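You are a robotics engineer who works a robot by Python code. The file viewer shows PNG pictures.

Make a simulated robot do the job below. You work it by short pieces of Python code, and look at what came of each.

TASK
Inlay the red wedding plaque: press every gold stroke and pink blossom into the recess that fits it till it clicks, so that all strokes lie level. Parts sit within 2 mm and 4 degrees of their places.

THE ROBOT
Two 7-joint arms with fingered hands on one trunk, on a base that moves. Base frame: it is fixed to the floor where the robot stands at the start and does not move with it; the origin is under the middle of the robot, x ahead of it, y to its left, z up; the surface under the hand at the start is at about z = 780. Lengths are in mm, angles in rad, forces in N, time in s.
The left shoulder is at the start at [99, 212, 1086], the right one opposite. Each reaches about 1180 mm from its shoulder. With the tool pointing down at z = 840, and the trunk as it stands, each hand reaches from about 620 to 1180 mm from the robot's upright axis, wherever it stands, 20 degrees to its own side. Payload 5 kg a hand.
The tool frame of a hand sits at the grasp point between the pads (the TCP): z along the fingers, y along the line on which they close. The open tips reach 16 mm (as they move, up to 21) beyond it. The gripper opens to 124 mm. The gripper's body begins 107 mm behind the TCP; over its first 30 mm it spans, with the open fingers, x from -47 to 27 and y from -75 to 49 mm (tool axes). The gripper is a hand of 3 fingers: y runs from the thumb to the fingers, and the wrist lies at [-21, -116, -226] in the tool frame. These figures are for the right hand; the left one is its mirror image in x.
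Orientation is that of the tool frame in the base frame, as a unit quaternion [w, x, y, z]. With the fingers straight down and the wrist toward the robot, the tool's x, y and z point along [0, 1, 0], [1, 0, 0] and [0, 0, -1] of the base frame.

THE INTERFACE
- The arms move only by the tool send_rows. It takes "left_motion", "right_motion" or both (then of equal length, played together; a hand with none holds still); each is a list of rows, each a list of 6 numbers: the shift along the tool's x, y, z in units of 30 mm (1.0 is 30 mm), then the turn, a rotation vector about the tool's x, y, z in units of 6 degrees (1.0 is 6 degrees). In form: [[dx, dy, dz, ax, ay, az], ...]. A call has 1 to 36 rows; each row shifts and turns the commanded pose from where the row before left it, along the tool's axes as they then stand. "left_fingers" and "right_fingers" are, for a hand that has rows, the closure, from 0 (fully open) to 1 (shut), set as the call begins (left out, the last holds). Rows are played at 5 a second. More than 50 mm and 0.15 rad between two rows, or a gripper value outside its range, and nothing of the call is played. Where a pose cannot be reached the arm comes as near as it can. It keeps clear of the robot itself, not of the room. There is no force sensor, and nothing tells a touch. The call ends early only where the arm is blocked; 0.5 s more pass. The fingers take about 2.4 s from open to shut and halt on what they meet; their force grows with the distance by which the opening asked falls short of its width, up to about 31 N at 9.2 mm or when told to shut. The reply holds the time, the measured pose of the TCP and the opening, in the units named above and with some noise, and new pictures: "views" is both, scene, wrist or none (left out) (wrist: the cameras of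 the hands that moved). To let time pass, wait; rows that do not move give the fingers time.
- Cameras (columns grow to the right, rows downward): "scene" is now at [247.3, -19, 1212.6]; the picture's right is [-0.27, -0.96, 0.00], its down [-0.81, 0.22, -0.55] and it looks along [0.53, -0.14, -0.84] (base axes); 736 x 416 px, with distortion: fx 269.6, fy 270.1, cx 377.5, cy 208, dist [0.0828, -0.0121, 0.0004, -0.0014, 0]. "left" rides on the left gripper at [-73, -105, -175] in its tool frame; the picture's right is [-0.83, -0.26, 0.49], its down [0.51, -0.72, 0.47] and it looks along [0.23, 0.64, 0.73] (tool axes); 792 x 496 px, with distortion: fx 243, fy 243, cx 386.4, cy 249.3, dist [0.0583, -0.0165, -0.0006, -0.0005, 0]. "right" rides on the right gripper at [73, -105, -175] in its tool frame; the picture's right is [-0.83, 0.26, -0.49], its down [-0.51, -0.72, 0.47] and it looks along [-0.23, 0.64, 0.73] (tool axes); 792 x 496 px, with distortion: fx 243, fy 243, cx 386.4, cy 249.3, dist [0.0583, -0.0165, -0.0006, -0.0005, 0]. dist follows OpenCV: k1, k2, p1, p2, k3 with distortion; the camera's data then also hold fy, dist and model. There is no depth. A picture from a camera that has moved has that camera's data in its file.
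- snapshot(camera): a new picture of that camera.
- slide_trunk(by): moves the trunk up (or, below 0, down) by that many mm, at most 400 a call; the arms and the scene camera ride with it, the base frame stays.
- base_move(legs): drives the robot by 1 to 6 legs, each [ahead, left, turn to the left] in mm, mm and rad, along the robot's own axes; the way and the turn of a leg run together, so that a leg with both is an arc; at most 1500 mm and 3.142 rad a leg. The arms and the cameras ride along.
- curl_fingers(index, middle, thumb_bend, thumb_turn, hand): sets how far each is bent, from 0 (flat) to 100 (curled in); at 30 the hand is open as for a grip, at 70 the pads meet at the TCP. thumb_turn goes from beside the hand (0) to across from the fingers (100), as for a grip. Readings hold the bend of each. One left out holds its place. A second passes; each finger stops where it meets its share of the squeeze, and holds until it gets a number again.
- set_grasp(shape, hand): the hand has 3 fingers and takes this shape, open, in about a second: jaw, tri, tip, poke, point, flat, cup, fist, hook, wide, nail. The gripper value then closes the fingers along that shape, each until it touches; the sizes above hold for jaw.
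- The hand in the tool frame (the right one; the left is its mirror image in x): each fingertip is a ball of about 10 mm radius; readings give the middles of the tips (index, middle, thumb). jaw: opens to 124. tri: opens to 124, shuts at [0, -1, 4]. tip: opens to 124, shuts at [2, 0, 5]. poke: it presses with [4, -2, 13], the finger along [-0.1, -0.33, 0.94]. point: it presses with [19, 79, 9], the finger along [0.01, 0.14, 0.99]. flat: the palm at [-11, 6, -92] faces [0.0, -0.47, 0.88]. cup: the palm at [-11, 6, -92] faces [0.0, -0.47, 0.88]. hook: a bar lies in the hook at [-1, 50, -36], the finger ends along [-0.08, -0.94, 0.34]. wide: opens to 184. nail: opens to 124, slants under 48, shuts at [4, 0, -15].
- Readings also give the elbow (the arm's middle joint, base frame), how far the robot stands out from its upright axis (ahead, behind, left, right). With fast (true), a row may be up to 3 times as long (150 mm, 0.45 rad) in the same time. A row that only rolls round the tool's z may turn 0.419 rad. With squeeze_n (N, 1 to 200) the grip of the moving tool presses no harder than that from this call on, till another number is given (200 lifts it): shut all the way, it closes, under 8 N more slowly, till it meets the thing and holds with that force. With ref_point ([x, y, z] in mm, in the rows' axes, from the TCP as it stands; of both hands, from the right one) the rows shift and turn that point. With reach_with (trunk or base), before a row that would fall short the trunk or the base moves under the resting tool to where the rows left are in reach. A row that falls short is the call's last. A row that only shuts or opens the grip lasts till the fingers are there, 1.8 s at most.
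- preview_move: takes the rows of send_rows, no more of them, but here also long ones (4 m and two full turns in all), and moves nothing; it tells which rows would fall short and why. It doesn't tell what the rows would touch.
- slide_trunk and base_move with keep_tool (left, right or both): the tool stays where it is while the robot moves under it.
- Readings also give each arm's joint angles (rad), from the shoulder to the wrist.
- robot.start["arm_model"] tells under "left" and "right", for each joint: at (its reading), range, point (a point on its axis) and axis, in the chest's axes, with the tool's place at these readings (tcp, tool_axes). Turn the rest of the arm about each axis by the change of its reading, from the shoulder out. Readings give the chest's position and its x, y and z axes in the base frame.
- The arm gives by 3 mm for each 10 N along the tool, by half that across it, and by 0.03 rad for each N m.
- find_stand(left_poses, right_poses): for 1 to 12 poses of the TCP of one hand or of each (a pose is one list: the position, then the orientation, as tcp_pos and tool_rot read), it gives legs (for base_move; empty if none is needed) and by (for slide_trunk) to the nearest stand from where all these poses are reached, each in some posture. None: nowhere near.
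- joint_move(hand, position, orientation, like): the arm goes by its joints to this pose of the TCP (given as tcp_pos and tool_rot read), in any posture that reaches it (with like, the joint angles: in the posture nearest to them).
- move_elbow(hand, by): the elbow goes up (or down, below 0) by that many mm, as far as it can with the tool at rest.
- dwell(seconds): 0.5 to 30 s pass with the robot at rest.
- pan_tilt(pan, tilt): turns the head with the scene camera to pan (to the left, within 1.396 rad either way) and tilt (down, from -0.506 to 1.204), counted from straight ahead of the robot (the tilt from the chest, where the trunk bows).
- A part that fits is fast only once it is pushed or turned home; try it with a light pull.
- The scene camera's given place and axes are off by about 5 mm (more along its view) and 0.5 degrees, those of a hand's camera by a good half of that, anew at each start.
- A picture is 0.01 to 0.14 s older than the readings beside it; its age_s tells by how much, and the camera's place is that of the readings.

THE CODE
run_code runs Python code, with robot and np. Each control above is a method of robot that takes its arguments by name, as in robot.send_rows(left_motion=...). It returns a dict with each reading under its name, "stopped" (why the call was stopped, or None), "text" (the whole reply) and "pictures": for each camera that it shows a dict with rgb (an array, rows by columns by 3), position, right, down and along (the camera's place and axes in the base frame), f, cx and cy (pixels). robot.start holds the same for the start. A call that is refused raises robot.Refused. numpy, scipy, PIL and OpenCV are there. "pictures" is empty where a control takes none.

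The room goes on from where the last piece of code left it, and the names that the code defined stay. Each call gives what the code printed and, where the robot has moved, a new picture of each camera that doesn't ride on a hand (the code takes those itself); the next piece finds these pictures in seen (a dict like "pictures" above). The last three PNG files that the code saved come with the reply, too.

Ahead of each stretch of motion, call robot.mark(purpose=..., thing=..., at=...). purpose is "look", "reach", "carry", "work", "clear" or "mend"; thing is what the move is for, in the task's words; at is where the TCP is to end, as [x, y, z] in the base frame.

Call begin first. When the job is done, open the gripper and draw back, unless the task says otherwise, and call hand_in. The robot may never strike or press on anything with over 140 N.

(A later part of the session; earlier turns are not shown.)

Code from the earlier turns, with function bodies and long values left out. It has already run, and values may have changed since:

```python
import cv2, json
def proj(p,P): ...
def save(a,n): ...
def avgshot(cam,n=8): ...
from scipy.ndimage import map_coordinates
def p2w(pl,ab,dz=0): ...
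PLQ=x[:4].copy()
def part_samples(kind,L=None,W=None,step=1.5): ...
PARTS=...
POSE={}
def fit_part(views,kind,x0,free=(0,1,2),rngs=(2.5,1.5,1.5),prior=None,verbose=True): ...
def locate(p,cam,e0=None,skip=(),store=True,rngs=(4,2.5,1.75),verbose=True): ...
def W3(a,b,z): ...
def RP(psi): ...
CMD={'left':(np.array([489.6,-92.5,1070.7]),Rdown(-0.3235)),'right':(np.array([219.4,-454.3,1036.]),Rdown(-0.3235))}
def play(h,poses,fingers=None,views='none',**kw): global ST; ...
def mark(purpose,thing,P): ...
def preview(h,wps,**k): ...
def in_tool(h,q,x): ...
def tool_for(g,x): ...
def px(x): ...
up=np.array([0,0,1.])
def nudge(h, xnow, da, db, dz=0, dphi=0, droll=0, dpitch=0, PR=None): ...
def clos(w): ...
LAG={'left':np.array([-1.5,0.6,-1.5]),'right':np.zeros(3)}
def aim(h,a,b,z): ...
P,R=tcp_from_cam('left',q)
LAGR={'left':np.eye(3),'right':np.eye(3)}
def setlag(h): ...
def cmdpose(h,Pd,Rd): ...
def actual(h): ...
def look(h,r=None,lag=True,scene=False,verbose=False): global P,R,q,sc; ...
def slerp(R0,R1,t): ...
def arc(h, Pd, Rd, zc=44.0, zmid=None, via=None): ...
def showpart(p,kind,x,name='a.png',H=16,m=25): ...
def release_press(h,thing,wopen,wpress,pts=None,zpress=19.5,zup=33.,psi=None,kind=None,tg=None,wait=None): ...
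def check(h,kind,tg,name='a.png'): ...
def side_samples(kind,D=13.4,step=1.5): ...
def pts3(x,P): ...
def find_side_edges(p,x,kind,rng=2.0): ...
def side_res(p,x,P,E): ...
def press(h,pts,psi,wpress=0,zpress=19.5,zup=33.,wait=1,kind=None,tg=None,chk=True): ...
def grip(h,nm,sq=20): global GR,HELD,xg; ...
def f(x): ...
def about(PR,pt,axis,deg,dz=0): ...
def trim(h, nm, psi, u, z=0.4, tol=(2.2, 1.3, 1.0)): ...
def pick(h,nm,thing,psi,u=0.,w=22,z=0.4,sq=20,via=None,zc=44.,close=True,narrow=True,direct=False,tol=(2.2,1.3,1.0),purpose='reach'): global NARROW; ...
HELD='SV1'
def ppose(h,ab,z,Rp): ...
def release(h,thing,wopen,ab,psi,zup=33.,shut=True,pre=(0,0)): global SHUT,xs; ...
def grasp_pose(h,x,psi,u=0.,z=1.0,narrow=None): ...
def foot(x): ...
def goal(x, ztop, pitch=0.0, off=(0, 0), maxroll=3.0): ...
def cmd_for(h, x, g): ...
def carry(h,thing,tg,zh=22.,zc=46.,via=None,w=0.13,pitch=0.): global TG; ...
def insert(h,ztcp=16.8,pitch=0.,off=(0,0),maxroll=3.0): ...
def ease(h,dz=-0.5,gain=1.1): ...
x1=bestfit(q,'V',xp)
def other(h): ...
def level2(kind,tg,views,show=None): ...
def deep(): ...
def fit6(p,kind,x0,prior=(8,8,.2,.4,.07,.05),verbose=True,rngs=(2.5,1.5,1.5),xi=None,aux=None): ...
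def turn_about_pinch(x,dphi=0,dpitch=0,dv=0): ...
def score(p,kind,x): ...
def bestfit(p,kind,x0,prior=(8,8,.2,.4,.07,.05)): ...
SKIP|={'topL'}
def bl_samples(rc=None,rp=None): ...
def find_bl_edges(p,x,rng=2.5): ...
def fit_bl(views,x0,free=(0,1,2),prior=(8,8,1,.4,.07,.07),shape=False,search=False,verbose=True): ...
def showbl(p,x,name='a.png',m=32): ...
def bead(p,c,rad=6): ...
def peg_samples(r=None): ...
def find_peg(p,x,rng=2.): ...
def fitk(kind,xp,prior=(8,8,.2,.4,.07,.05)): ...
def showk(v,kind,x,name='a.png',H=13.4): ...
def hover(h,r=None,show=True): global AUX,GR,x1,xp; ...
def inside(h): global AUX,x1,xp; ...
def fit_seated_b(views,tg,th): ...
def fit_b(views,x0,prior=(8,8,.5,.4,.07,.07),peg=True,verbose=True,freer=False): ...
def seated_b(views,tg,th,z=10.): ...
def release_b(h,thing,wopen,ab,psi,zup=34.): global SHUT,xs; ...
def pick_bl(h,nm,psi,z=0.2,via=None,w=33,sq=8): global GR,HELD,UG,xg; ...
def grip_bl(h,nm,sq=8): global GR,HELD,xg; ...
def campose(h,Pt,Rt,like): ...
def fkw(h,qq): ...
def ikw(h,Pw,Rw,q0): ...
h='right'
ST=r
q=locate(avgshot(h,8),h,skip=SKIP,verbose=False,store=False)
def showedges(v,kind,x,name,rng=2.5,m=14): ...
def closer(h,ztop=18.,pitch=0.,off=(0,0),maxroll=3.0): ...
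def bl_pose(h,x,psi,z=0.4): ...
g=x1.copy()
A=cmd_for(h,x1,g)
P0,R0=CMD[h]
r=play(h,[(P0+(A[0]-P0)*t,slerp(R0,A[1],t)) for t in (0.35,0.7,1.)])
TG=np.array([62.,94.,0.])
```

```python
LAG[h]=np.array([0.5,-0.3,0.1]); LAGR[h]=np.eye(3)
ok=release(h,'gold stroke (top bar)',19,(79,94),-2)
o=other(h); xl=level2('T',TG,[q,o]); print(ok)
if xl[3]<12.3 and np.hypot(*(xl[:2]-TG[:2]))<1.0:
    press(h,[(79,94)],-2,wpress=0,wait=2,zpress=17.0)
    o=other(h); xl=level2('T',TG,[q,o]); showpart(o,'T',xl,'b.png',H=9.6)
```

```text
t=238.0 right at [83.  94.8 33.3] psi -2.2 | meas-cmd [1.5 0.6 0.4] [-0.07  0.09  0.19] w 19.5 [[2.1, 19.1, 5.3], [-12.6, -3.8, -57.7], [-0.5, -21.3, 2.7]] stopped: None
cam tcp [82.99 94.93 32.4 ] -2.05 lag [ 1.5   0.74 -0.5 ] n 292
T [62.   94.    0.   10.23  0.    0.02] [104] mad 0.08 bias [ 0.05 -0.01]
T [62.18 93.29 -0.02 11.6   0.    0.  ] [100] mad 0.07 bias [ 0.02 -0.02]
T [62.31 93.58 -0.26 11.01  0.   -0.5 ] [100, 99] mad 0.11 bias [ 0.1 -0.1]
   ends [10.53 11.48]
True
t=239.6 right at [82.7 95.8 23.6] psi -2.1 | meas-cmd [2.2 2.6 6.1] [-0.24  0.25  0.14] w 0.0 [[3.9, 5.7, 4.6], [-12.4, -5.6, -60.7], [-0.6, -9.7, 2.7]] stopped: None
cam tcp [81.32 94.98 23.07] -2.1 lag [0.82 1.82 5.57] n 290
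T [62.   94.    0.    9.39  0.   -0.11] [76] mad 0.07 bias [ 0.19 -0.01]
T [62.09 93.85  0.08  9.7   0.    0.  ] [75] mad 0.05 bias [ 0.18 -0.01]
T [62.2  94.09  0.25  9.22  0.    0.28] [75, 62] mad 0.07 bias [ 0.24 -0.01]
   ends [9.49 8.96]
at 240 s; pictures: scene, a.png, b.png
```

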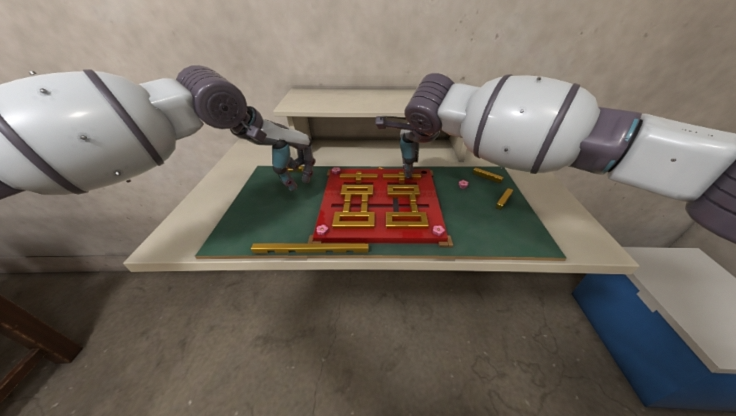

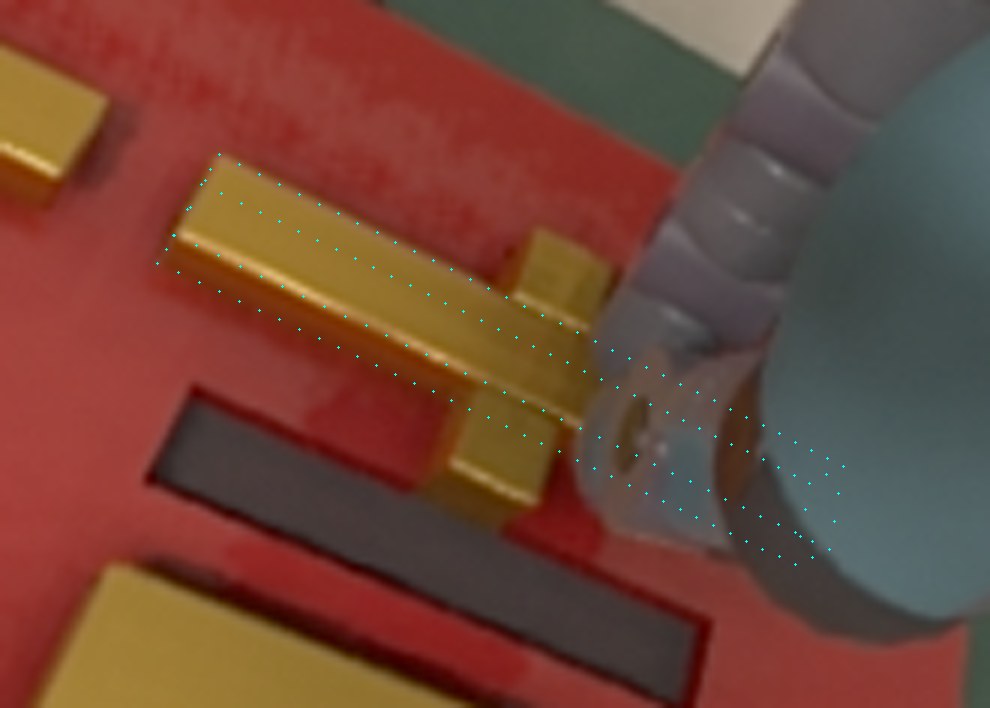

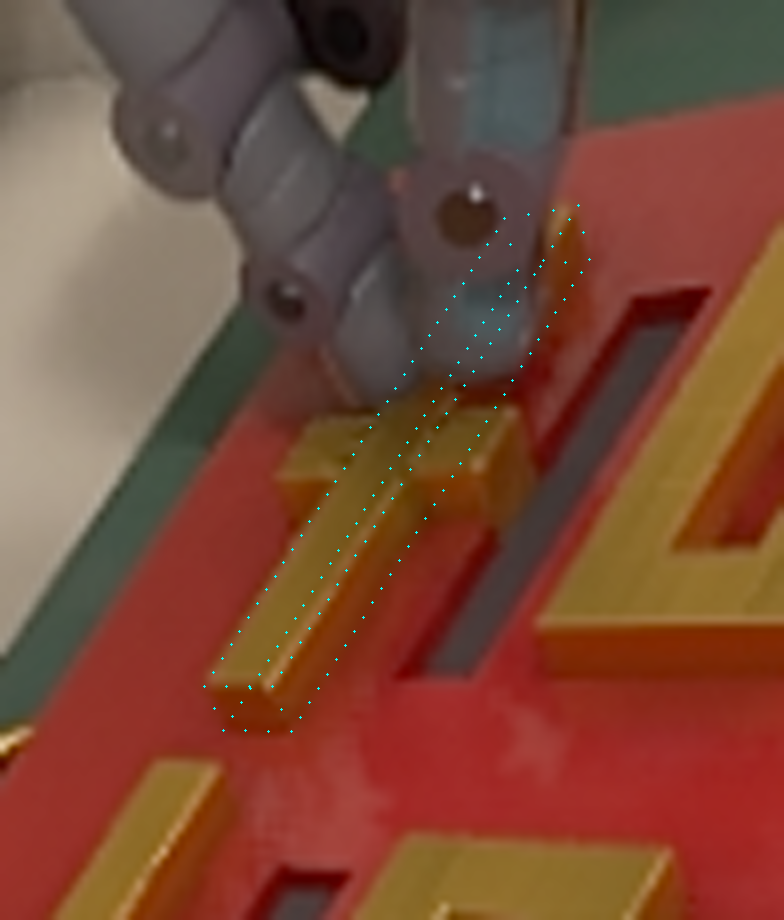

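```python
SKIP.add('topR'); LAG[h]=np.array([-0.6,0.5,-0.3]); LAGR[h]=np.eye(3)
UG=0
for nm in ('S1','S2'): print(nm,px(np.r_[POSE[nm],np.zeros(6-len(POSE[nm]))]))
Pd,Rd=grasp_pose(h,POSE['S1'],50.4,0,0.4,False); preview(h,arc(h,Pd,Rd,zc=46))
ok=pick(h,'S1','gold stroke (short bar)',50.4,u=0.,w=98,z=0.4,sq=12,zc=46,narrow=False,tol=(2.0,3.0,1.2))
print(ST['right_joint angles']); save(np.clip(q['rgb'],0,255).astype(np.uint8),'b.png')
```

```text
S1 [318.36 123.41 -39.56  -2.7    0.     0.  ]
S2 [328.29  10.62  52.79  -2.7    0.     0.  ]
every row is in reach
right fingertips at the last pose, as now bent (base frame): [[618.0, -470.0, 803.0], [618.0, -489.0, 868.0], [607.0, -482.0, 805.0]]
t=242.4 right at [320.5 124.9   2.3] psi 50.4 | meas-cmd [2.3 1.4 1.6] [ 0.    0.   -0.03] w 98.0 [[0.0, 59.9, 5.5], [-13.4, -5.0, -57.5], [0.1, -60.7, 3.1]] stopped: None
cam tcp [318.49 125.75   0.77] 50.41 lag [0.31 2.2  0.07] n 312
S [318.27 123.07 -39.46  -2.7    0.     0.  ] [115] mad 0.07 bias [0.13 0.09]
grasp error (tool axes) [-2.2  0.5 -0.4]
t=243.1 right at [317.5 121.    0.9] psi 50.3 | meas-cmd [ 0.3 -0.5  0.5] [ 0.04 -0.09  0.12] w 98.0 [[0.0, 59.9, 5.5], [-13.4, -5.0, -57.5], [0.1, -60.7, 3.1]] stopped: None
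cam tcp [317.3  122.82   0.39] 50.36 lag [0.11 1.32 0.06] n 315
after trim [ 0.8 -0.4  0. ]
t=244.9 right at [317.4 121.1   0.8] psi 50.3 | meas-cmd [ 0.2 -0.4  0.4] [ 0.04 -0.09  0.12] w 78.2 [[-1.2, 48.0, 5.0], [-12.2, -4.9, -67.5], [0.1, -50.6, 4.0]] stopped: None
cam tcp [317.13 122.84   0.27] 50.37 lag [-0.06  1.34 -0.06] n 314
fit6 S [319.81 122.07 -39.65  -2.64   0.78   0.14] 100 50 [] mad 0.07 foot [319.9  122.24]
in tool [-1.12 -2.55  2.91]
[1.983, 0.784, -1.288, 1.129, 1.749, -1.08, -0.648]
at 245 s; pictures: scene, a.png, b.png
```

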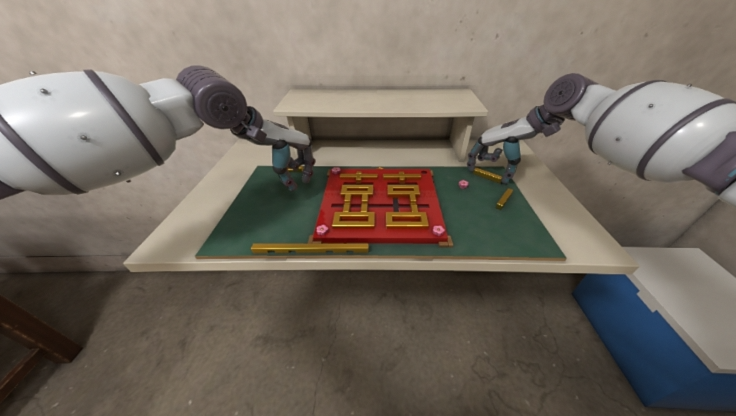

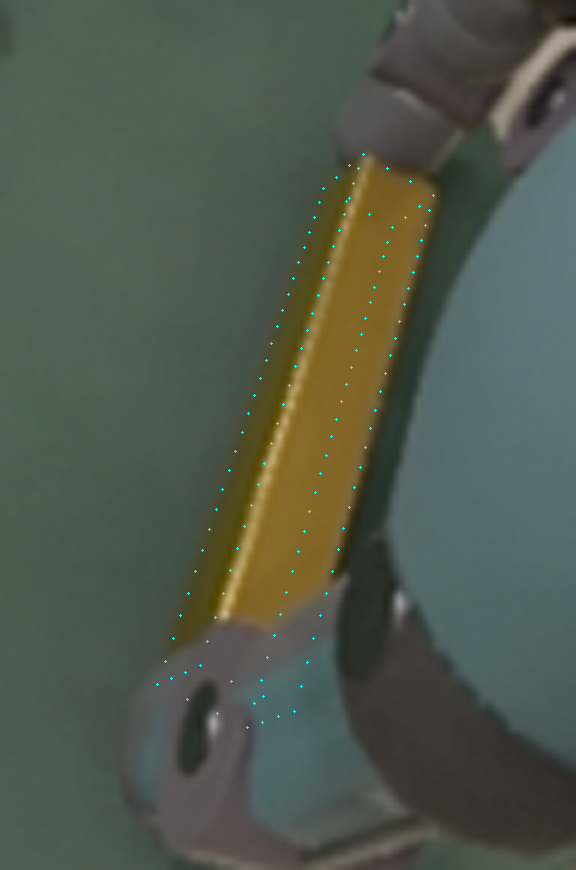

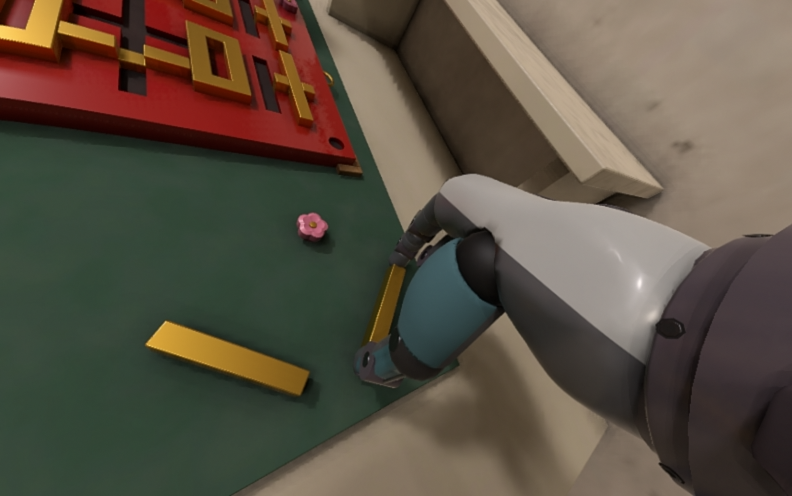

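```python
LAG[h]=np.array([-2.0,1.0,-0.4]); LAGR[h]=np.eye(3)
via=[(W3(295,105,50),RP(54)),(W3(130,80,62),RP(72)),(W3(-35,66,50),RP(88))]
carry(h,'gold stroke (short bar)',(-62,66,0),zh=27.5,zc=48,via=via)
print(ST['right_joint angles'])
```

```text
t=248.2 right at [-61.   64.   31.4] psi 89.8 | meas-cmd [1.6 0.3 0.6] [-0.07 -0.12  0.23] w 76.0 [[-1.2, 48.0, 5.0], [-12.2, -2.0, -71.5], [-0.9, -50.2, 3.3]] stopped: None
cam tcp [-63.77  65.53  30.34] 89.7 lag [-1.22  1.84 -0.46] n 254
pred  [-61.21  66.64  -0.32  27.44   0.92  -0.03]
fit6 S [-60.71  66.69   0.5   28.1   -0.81   0.2 ] 99 49 [83] mad 0.09 foot [-60.76  66.49]
foot error [1.24 0.49] phi 0.5
[2.053, 0.316, -1.326, 1.096, 1.833, -1.241, -0.874]
at 248 s; pictures: scene, a.png, b.png
```

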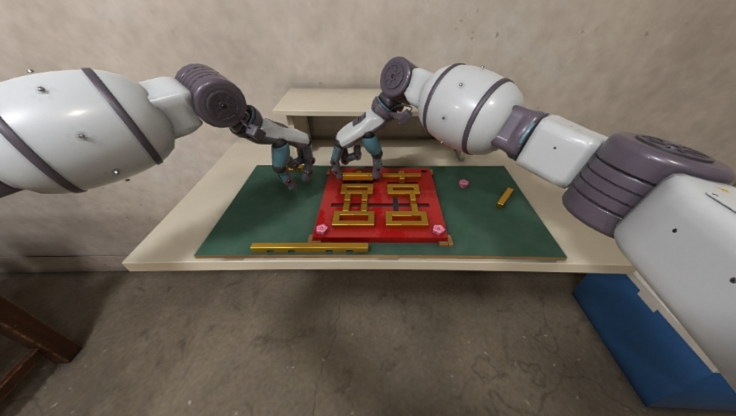

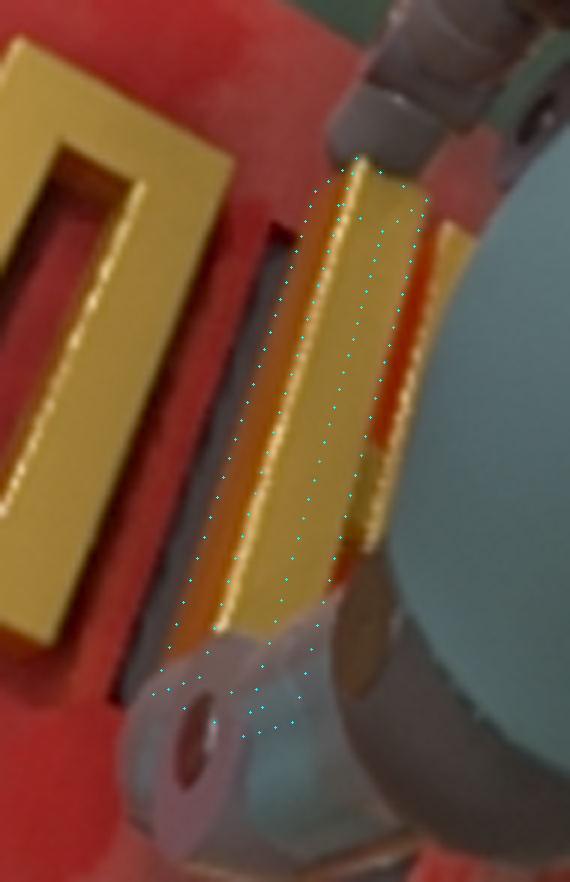

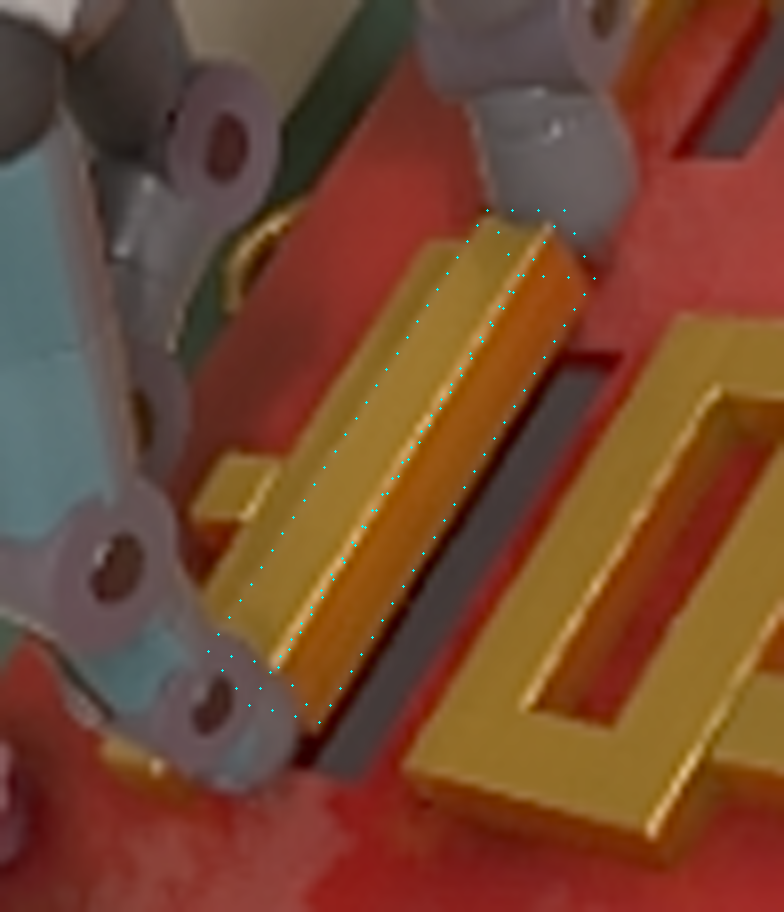

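```python
closer(h,18.3,pitch=0.,off=(0.4,-0.5),maxroll=1.0)
```

```text
t=249.1 right at [-62.9  63.   21.8] psi 89.8 | meas-cmd [0.6 0.3 0.8] [-0.27 -0.12 -0.27] w 76.0 [[-1.2, 48.0, 5.0], [-12.2, -2.0, -71.5], [-0.9, -50.2, 3.3]] stopped: None
cam tcp [-65.61  63.67  20.91] 89.74 lag [-2.15  0.95 -0.08] n 216
pred  [-62.55  64.83   0.54  18.67  -0.82   0.18]
fit6 S [-61.51  64.52   0.83  19.43  -0.54   0.9 ] 94 43 [108] mad 0.1 foot [-61.73  64.39]
foot error [ 0.27 -1.61] phi 0.83
at 249 s; pictures: scene, a.png, b.png
```

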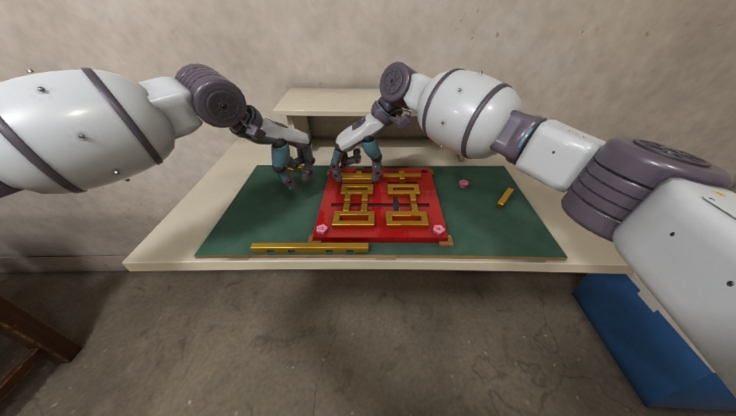

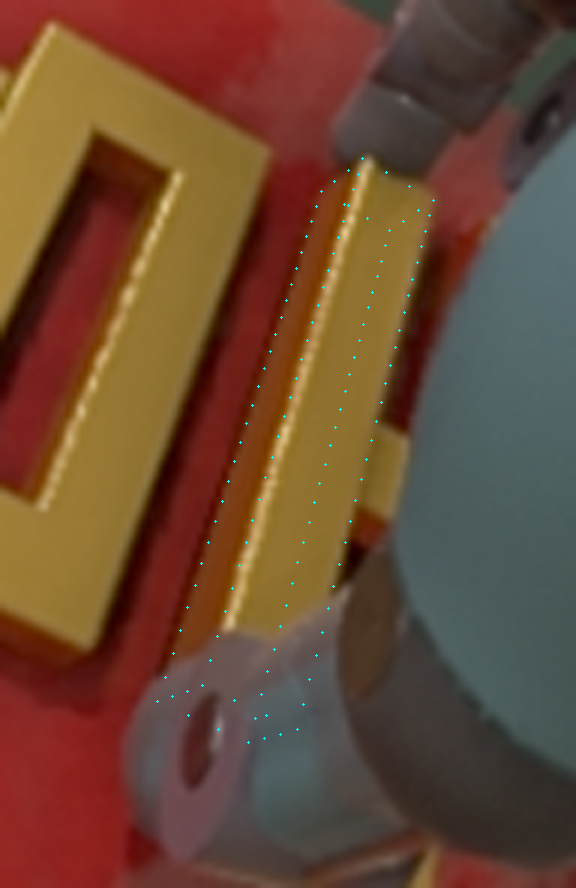

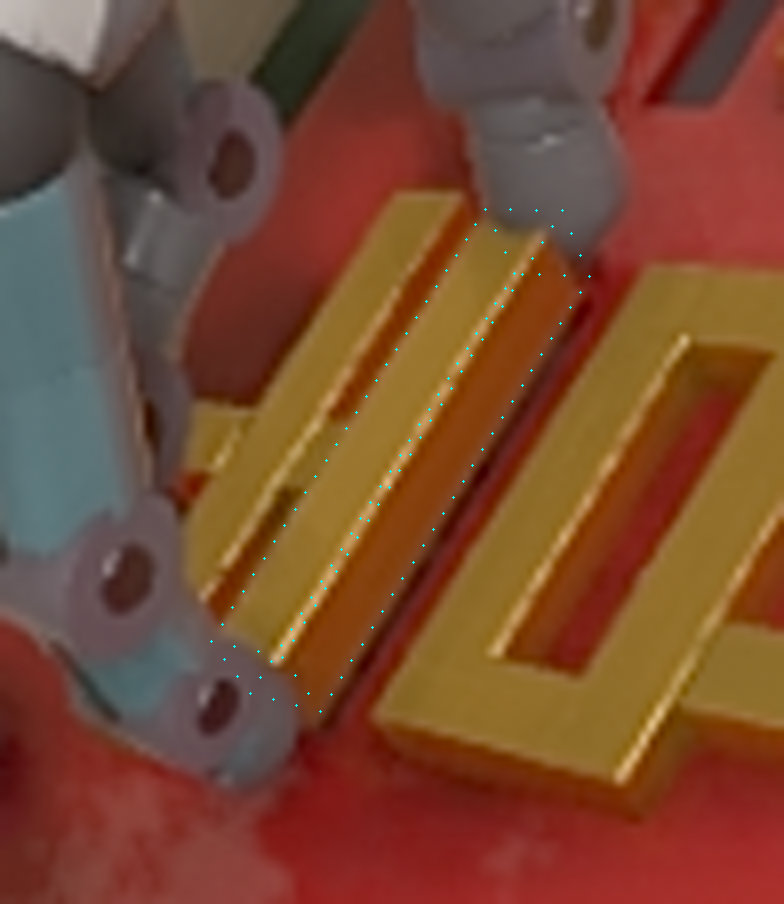

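```python
o=locate(avgshot('left',12),'left',skip=SKIP,verbose=True,store=False); q=locate(avgshot('right',12),'right',skip=SKIP,verbose=True,store=False)
def sideview(v,x,u0,u1,w0,w1,vv=-7.,s=14):
    U,Wd=np.meshgrid(np.arange(u0,u1,1/s),np.arange(w1,w0,-1/s)); Pw=pts3(x,np.c_[U.ravel(),np.full(U.size,vv),Wd.ravel()]); uv=proj(v,Pw)
    im=np.stack([map_coordinates(v['rgb'][...,c].astype(np.float32),[uv[:,1],uv[:,0]],order=3,mode='nearest') for c in range(3)],-1).reshape(*U.shape,3)
    im=(255*(np.clip(im,0,255)/255)**0.7).astype(np.uint8).copy()
    for u in np.arange(np.ceil(u0/2)*2,u1,2):
        X=int((u-u0)*s); cv2.line(im,(X,0),(X,12),(255,255,255),1)
        if u%6==0: cv2.putText(im,str(int(u)),(X-12,26),0,0.45,(255,255,255),1)
    for u in(-42,42):
        if u0<u<u1:
            for w_ in np.arange(0,-16.1,-1): cv2.circle(im,(int((u-u0)*s),int((w1-w_)*s)),1,(0,255,255),-1)
    return im
rows=[np.hstack([sideview(v,x1,-54,-24,-22,8),sideview(v,x1,24,54,-22,8)]) for v in(o,q)]
save(np.vstack(rows),'a.png')
```

```text
left n 433 mad 0.063 e [ 3.55  1.8  -0.3 ] [-0.28  0.5  -0.04]
right n 220 mad 0.067 e [ 1.62 -1.82  2.59] [-0.07  0.05  0.17]
at 249 s; pictures: a.png
```

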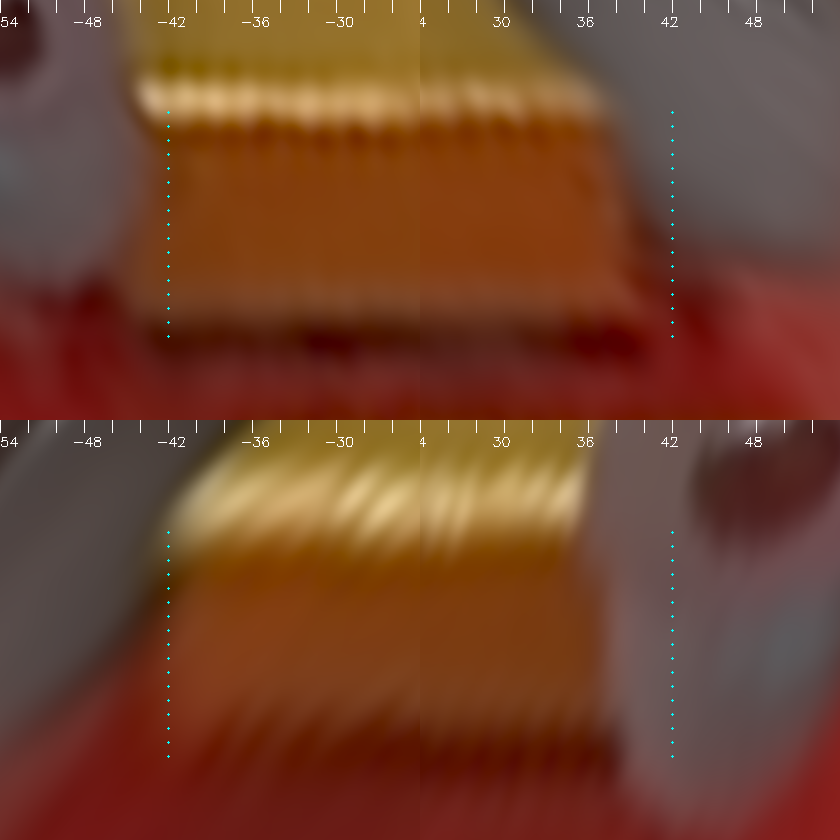

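```python
x1[0]=-63.6; x1[1]=64.75; x1[3]=19.0; x1[5]=np.radians(0.4); x1[2]=np.radians(0.65)
GR=in_tool(h,q,x1); print(GR[0]); GRS=GR[0].copy()
insert(h,ztcp=16.2,pitch=0.,maxroll=1.0,off=(0,-0.1))
o=other(h); save(np.vstack([np.hstack([sideview(v,[-62,66,0,x1[3],0,0],-54,-24,-22,8),sideview(v,[-62,66,0,x1[3],0,0],24,54,-22,8)]) for v in(o,q)]),'c.png')
```

```text
[-1.08191301 -1.99954649  1.900791  ]
t=249.9 right at [-61.5  64.9  17.2] psi 89.0 | meas-cmd [0.4 0.8 0.9] [ 0.03 -0.12 -0.11] w 75.8 [[-1.2, 48.0, 5.0], [-12.2, -2.0, -71.5], [-0.9, -50.2, 3.3]] stopped: None
cam tcp [-64.07  64.88  16.6 ] 88.95 lag [-2.18  0.85  0.32] n 213
pred  [-62.02  65.93  -0.14  14.73  -0.55  -0.34]
fit6 S [-60.22  65.61  -0.07  15.16  -0.89  -0.18] 90 43 [101] mad 0.11 foot [-60.18  65.39]
at 250 s; pictures: scene, a.png, b.png, c.png
```

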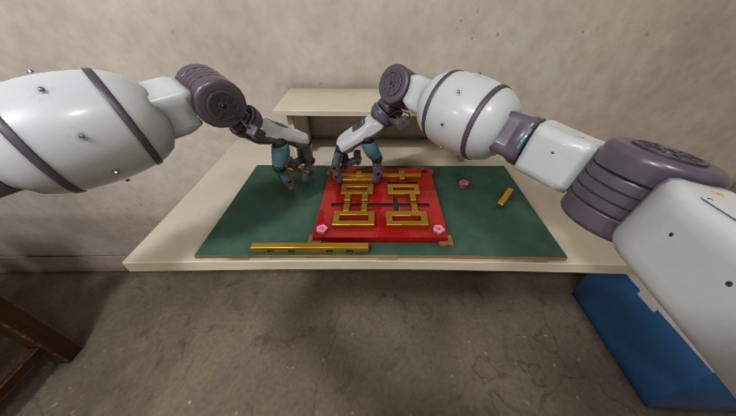

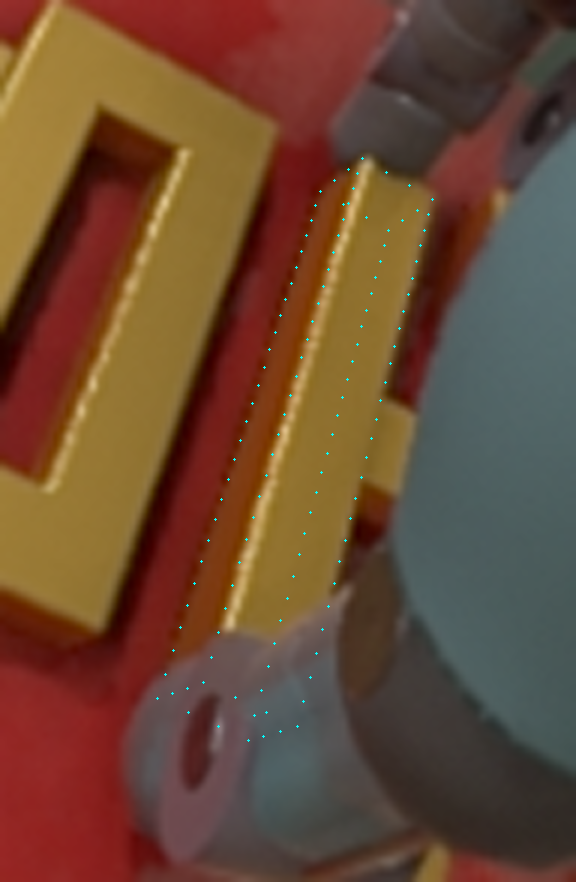

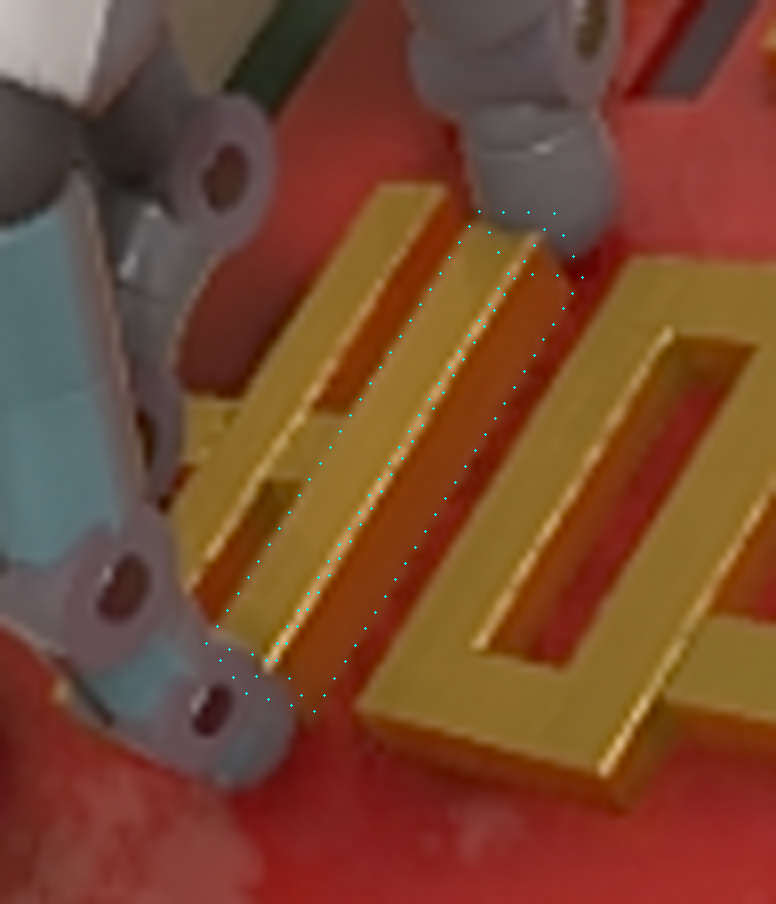

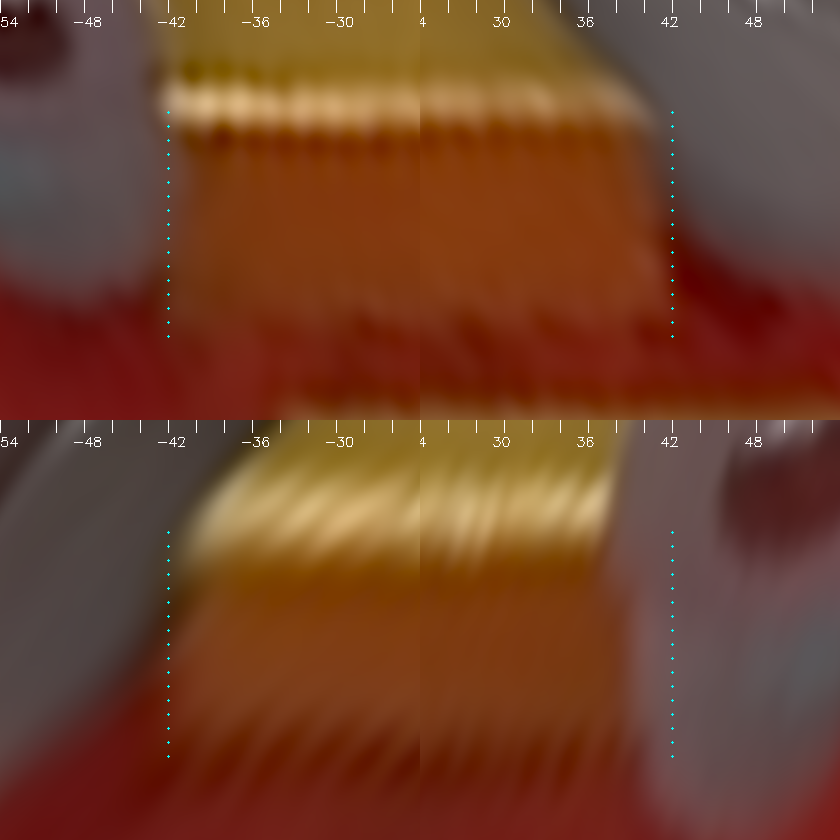

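```python
A=nudge(h,x1,0.0,0.2,-1.9,0.,PR=(P,R))
r=play(h,[A]); inside(h)
```

```text
t=250.3 right at [-61.6  64.7  16.9] psi 88.8 | meas-cmd [0.3 0.5 2.5] [-0.23 -0.3   0.03] w 75.7 [[-1.2, 48.0, 5.0], [-12.2, -2.0, -71.5], [-0.9, -50.2, 3.3]] stopped: None
cam tcp [-64.03  64.79  16.3 ] 88.94 lag [-2.14  0.56  1.92] n 218
pred  [-61.99  65.84  -0.15  14.43  -0.5   -0.15]
fit6 S [-59.99  65.54  -0.02  14.84  -1.2    0.27] 90 50 [102] mad 0.11 foot [-60.05  65.25]
at 250 s; pictures: scene, a.png, b.png
```

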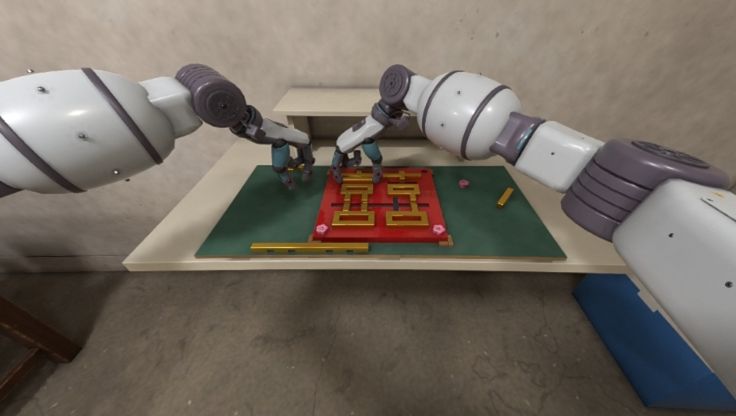

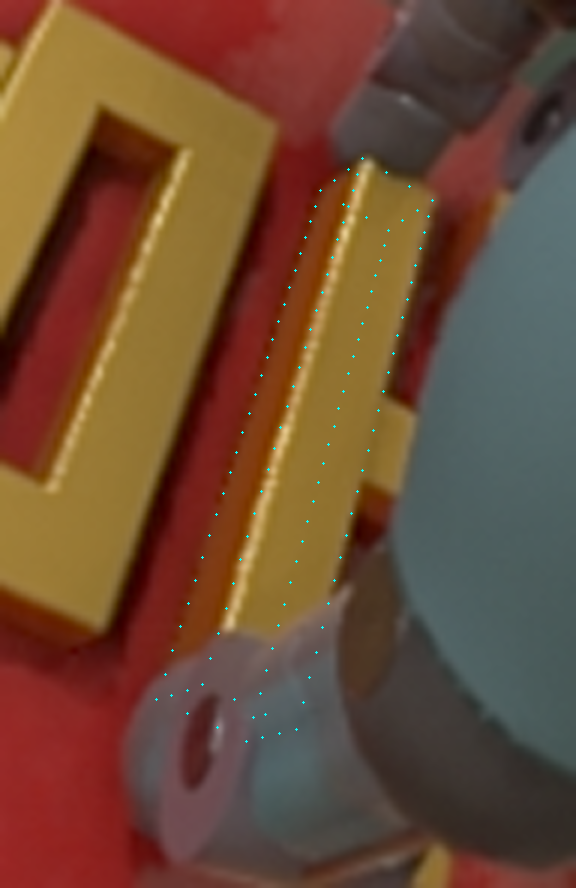

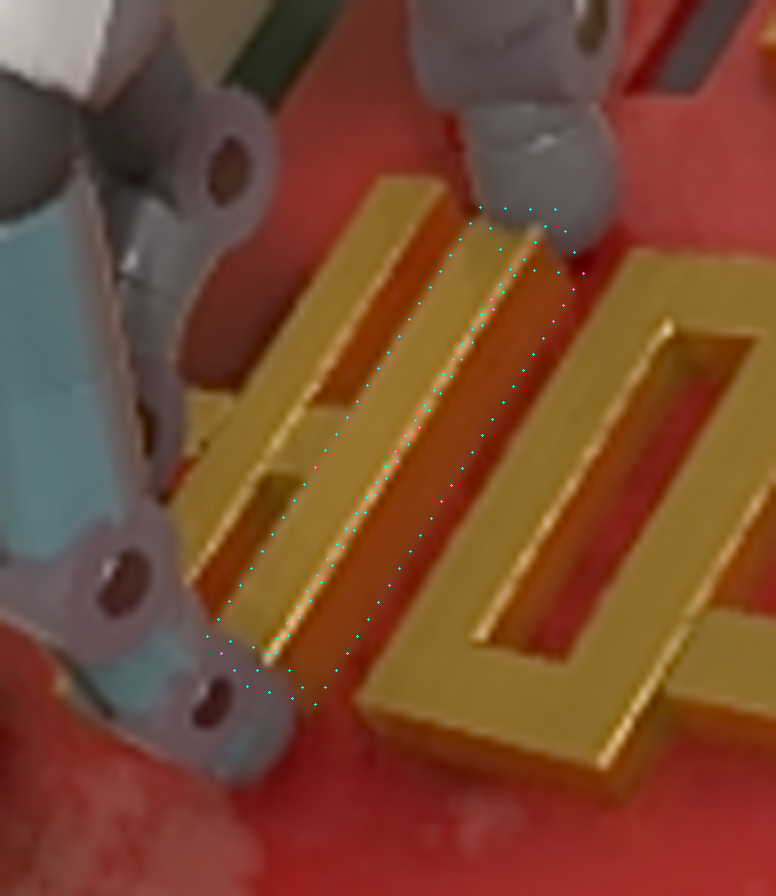

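```python
LAG[h]=np.array([-2.0,0.9,0.0]); LAGR[h]=np.eye(3)
CMD0=CMD[h]
def release2(h,thing,wopen,ab,psi,zup=33.,shut=True,unload=1.2):
    global SHUT
    SHUT=shut
    P0,R0=CMD[h]; P0=P0+unload*up; mark('work',thing,W3(ab[0],ab[1],27)); A=ppose(h,ab,zup,RP(psi))
    r=play(h,[(P0,R0),(P0+0.3*up,R0),(P0+2*up,R0),(P0+11*up,R0),A],fingers=clos(wopen))
    look(h,r); kind=PARTS[HELD][0]; o=other(h); xl=level2(kind,TG,[q,o]); showpart(q,kind,xl,H=xl[3]); showpart(o,kind,xl,'b.png',H=xl[3]); return xl
xl=release2(h,'gold stroke (short bar)',90,(-62,66),89.5,shut=False)
```

```text
t=251.8 right at [-58.6  65.9  32.7] psi 89.3 | meas-cmd [ 2.2 -0.1 -0.3] [-0.15 -0.21  0.19] w 88.5 [[-0.3, 55.0, 4.9], [-11.9, -4.1, -59.1], [-0.2, -57.5, 2.6]] stopped: None
cam tcp [-61.36  66.33  32.64] 89.42 lag [-0.56  0.42 -0.36] n 232
S [-61.61  65.7    0.32  10.92   0.     0.04] [106, 114] mad 0.08 bias [0.1  0.02]
   ends [10.95 10.89]
at 252 s; pictures: scene, a.png, b.png
```

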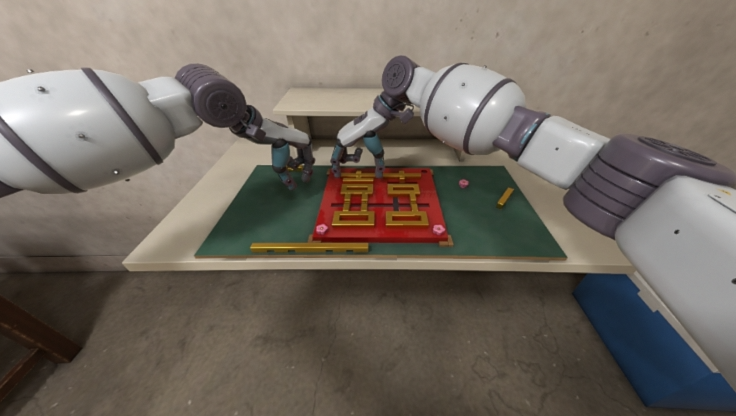

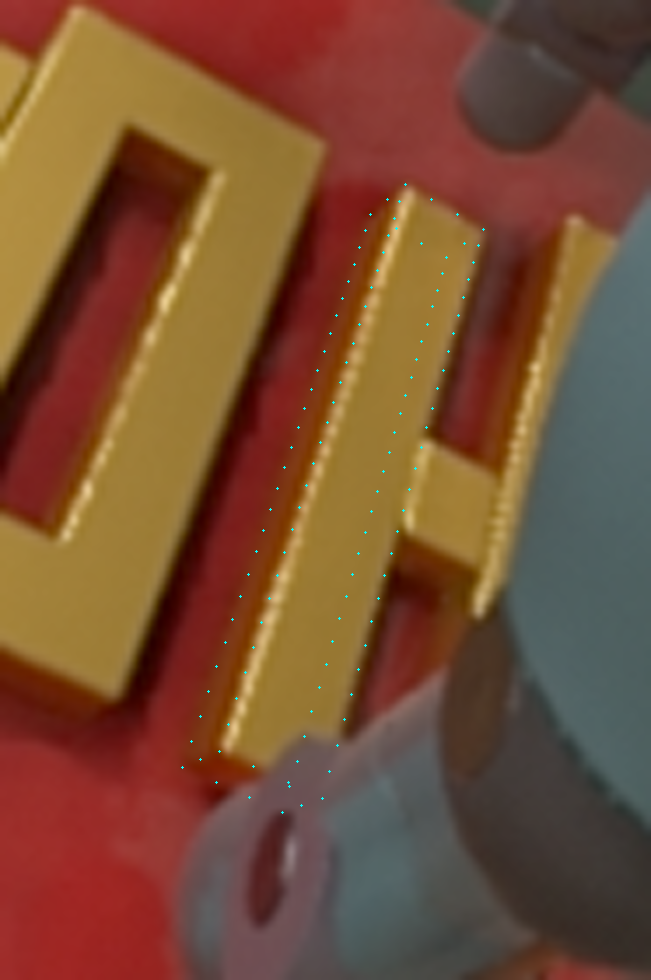

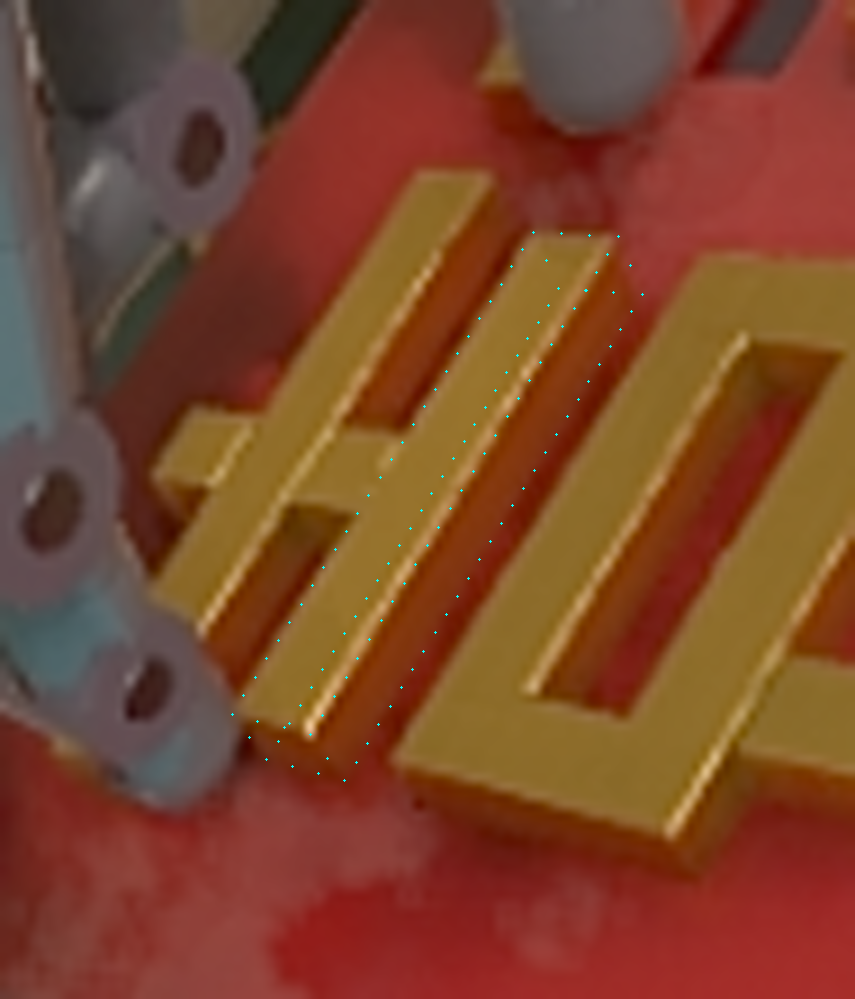

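```python
press(h,[(-62,66)],89.5,wpress=40,wait=4,zpress=18.5,chk=False)
look(h,None,lag=False); o=other(h); xl=level2('S',TG,[q,o]); showpart(q,'S',xl,H=9.6); showpart(o,'S',xl,'b.png',H=9.6)
```

```text
t=253.9 right at [-58.   65.6  27.7] psi 89.3 | meas-cmd [ 4.2 -0.8  8.8] [0.18 0.13 0.27] w 37.0 [[2.1, 20.5, 4.1], [-12.5, -3.8, -62.9], [1.2, -28.4, 3.0]] stopped: None
cam tcp [-60.93  67.02  25.69] 89.32 lag [1.3  0.63 6.82] n 224
S [-62.4   65.43   1.11   9.85   0.     1.18] [34, 65] mad 0.07 bias [0.16 0.  ]
   ends [10.72  8.98]
at 254 s; pictures: scene, a.png, b.png
```

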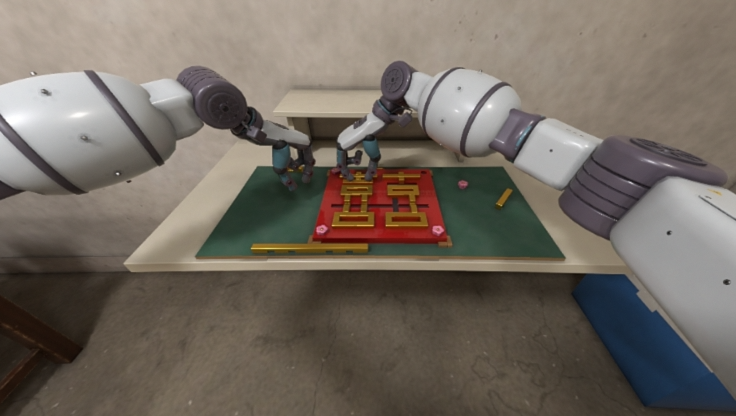

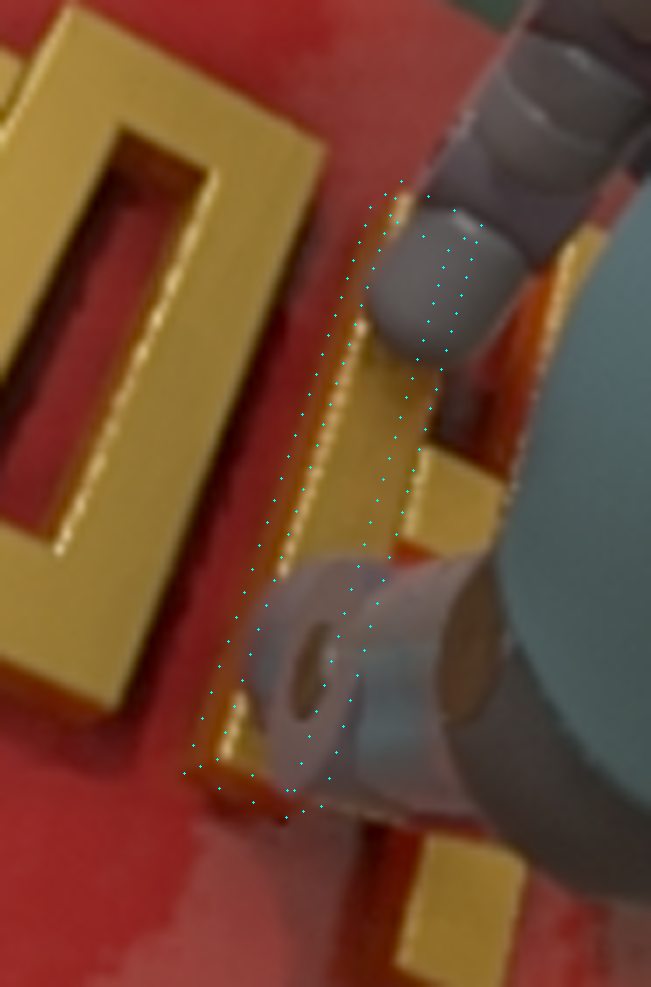

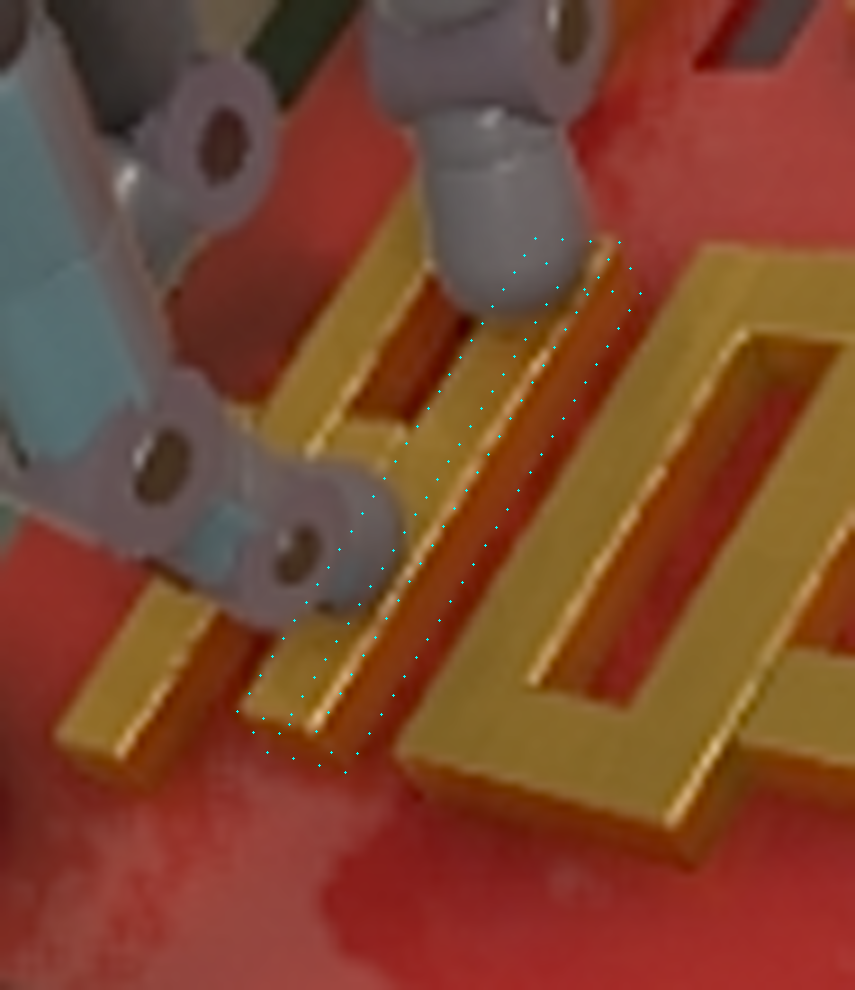

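```python
NOM={'R2a':('R2',-62,-92,0),'R2b':('R2',62,-92,0),'R1a':('R1',-62,25,0),'R1b':('R1',62,25,0),'SV2':('SV',-62,94,90),'SV1':('SV',62,94,90),'T1':('T',-62,94,0),'T2':('T',62,94,0),'S1':('S',-62,66,0),'S2':('S',62,66,0),'V3':('V',-84,-32,90),'V2':('V',-40,-32,90),'V1':('V',40,-32,90),'V4':('V',84,-32,90),'LONG':('LONG',0,-32,0)}
def topview(v,a0,a1,b0,b1,z=9.55,s=8,name=None,parts=None):
    A_,B_=np.meshgrid(np.arange(a0,a1,1/s),np.arange(b1,b0,-1/s)); uv=proj(v,p2w(PLQ,np.c_[A_.ravel(),B_.ravel()],z))
    im=np.stack([map_coordinates(v['rgb'][...,c].astype(np.float32),[uv[:,1],uv[:,0]],order=3,mode='nearest') for c in range(3)],-1).reshape(*A_.shape,3)
    im=(255*(np.clip(im,0,255)/255)**0.8).astype(np.uint8).copy()
    for nm,(k,a,b,ph) in NOM.items():
        if parts is not None and nm not in parts: continue
        Pt,_=part_samples(k); c,s_=np.cos(np.radians(ph)),np.sin(np.radians(ph))
        for u,w_ in Pt: cv2.circle(im,(int(round((a+c*u-s_*w_-a0)*s)),int(round((b1-(b+s_*u+c*w_))*s))),1,(0,255,255),-1)
    if name: save(im,name)
    return im
o=locate(avgshot('left',12),'left',skip=SKIP,verbose=False,store=False)
save(np.vstack([topview(o,-125,0,35,105),topview(q,-125,0,35,105)]),'a.png')
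fit_part([o],'S',[-62,66,0,9.6],free=(3,5)); fit_part([o],'R1',[-62,25,0,9.6],free=(3,5));
```

```text
S [-62.    66.     0.     9.22   0.    -0.01] [64] mad 0.08 bias [0.18 0.  ]
R1 [-62.    25.     0.     9.47   0.    -0.08] [239] mad 0.09 bias [ 0.05 -0.01]
at 254 s; pictures: a.png
```

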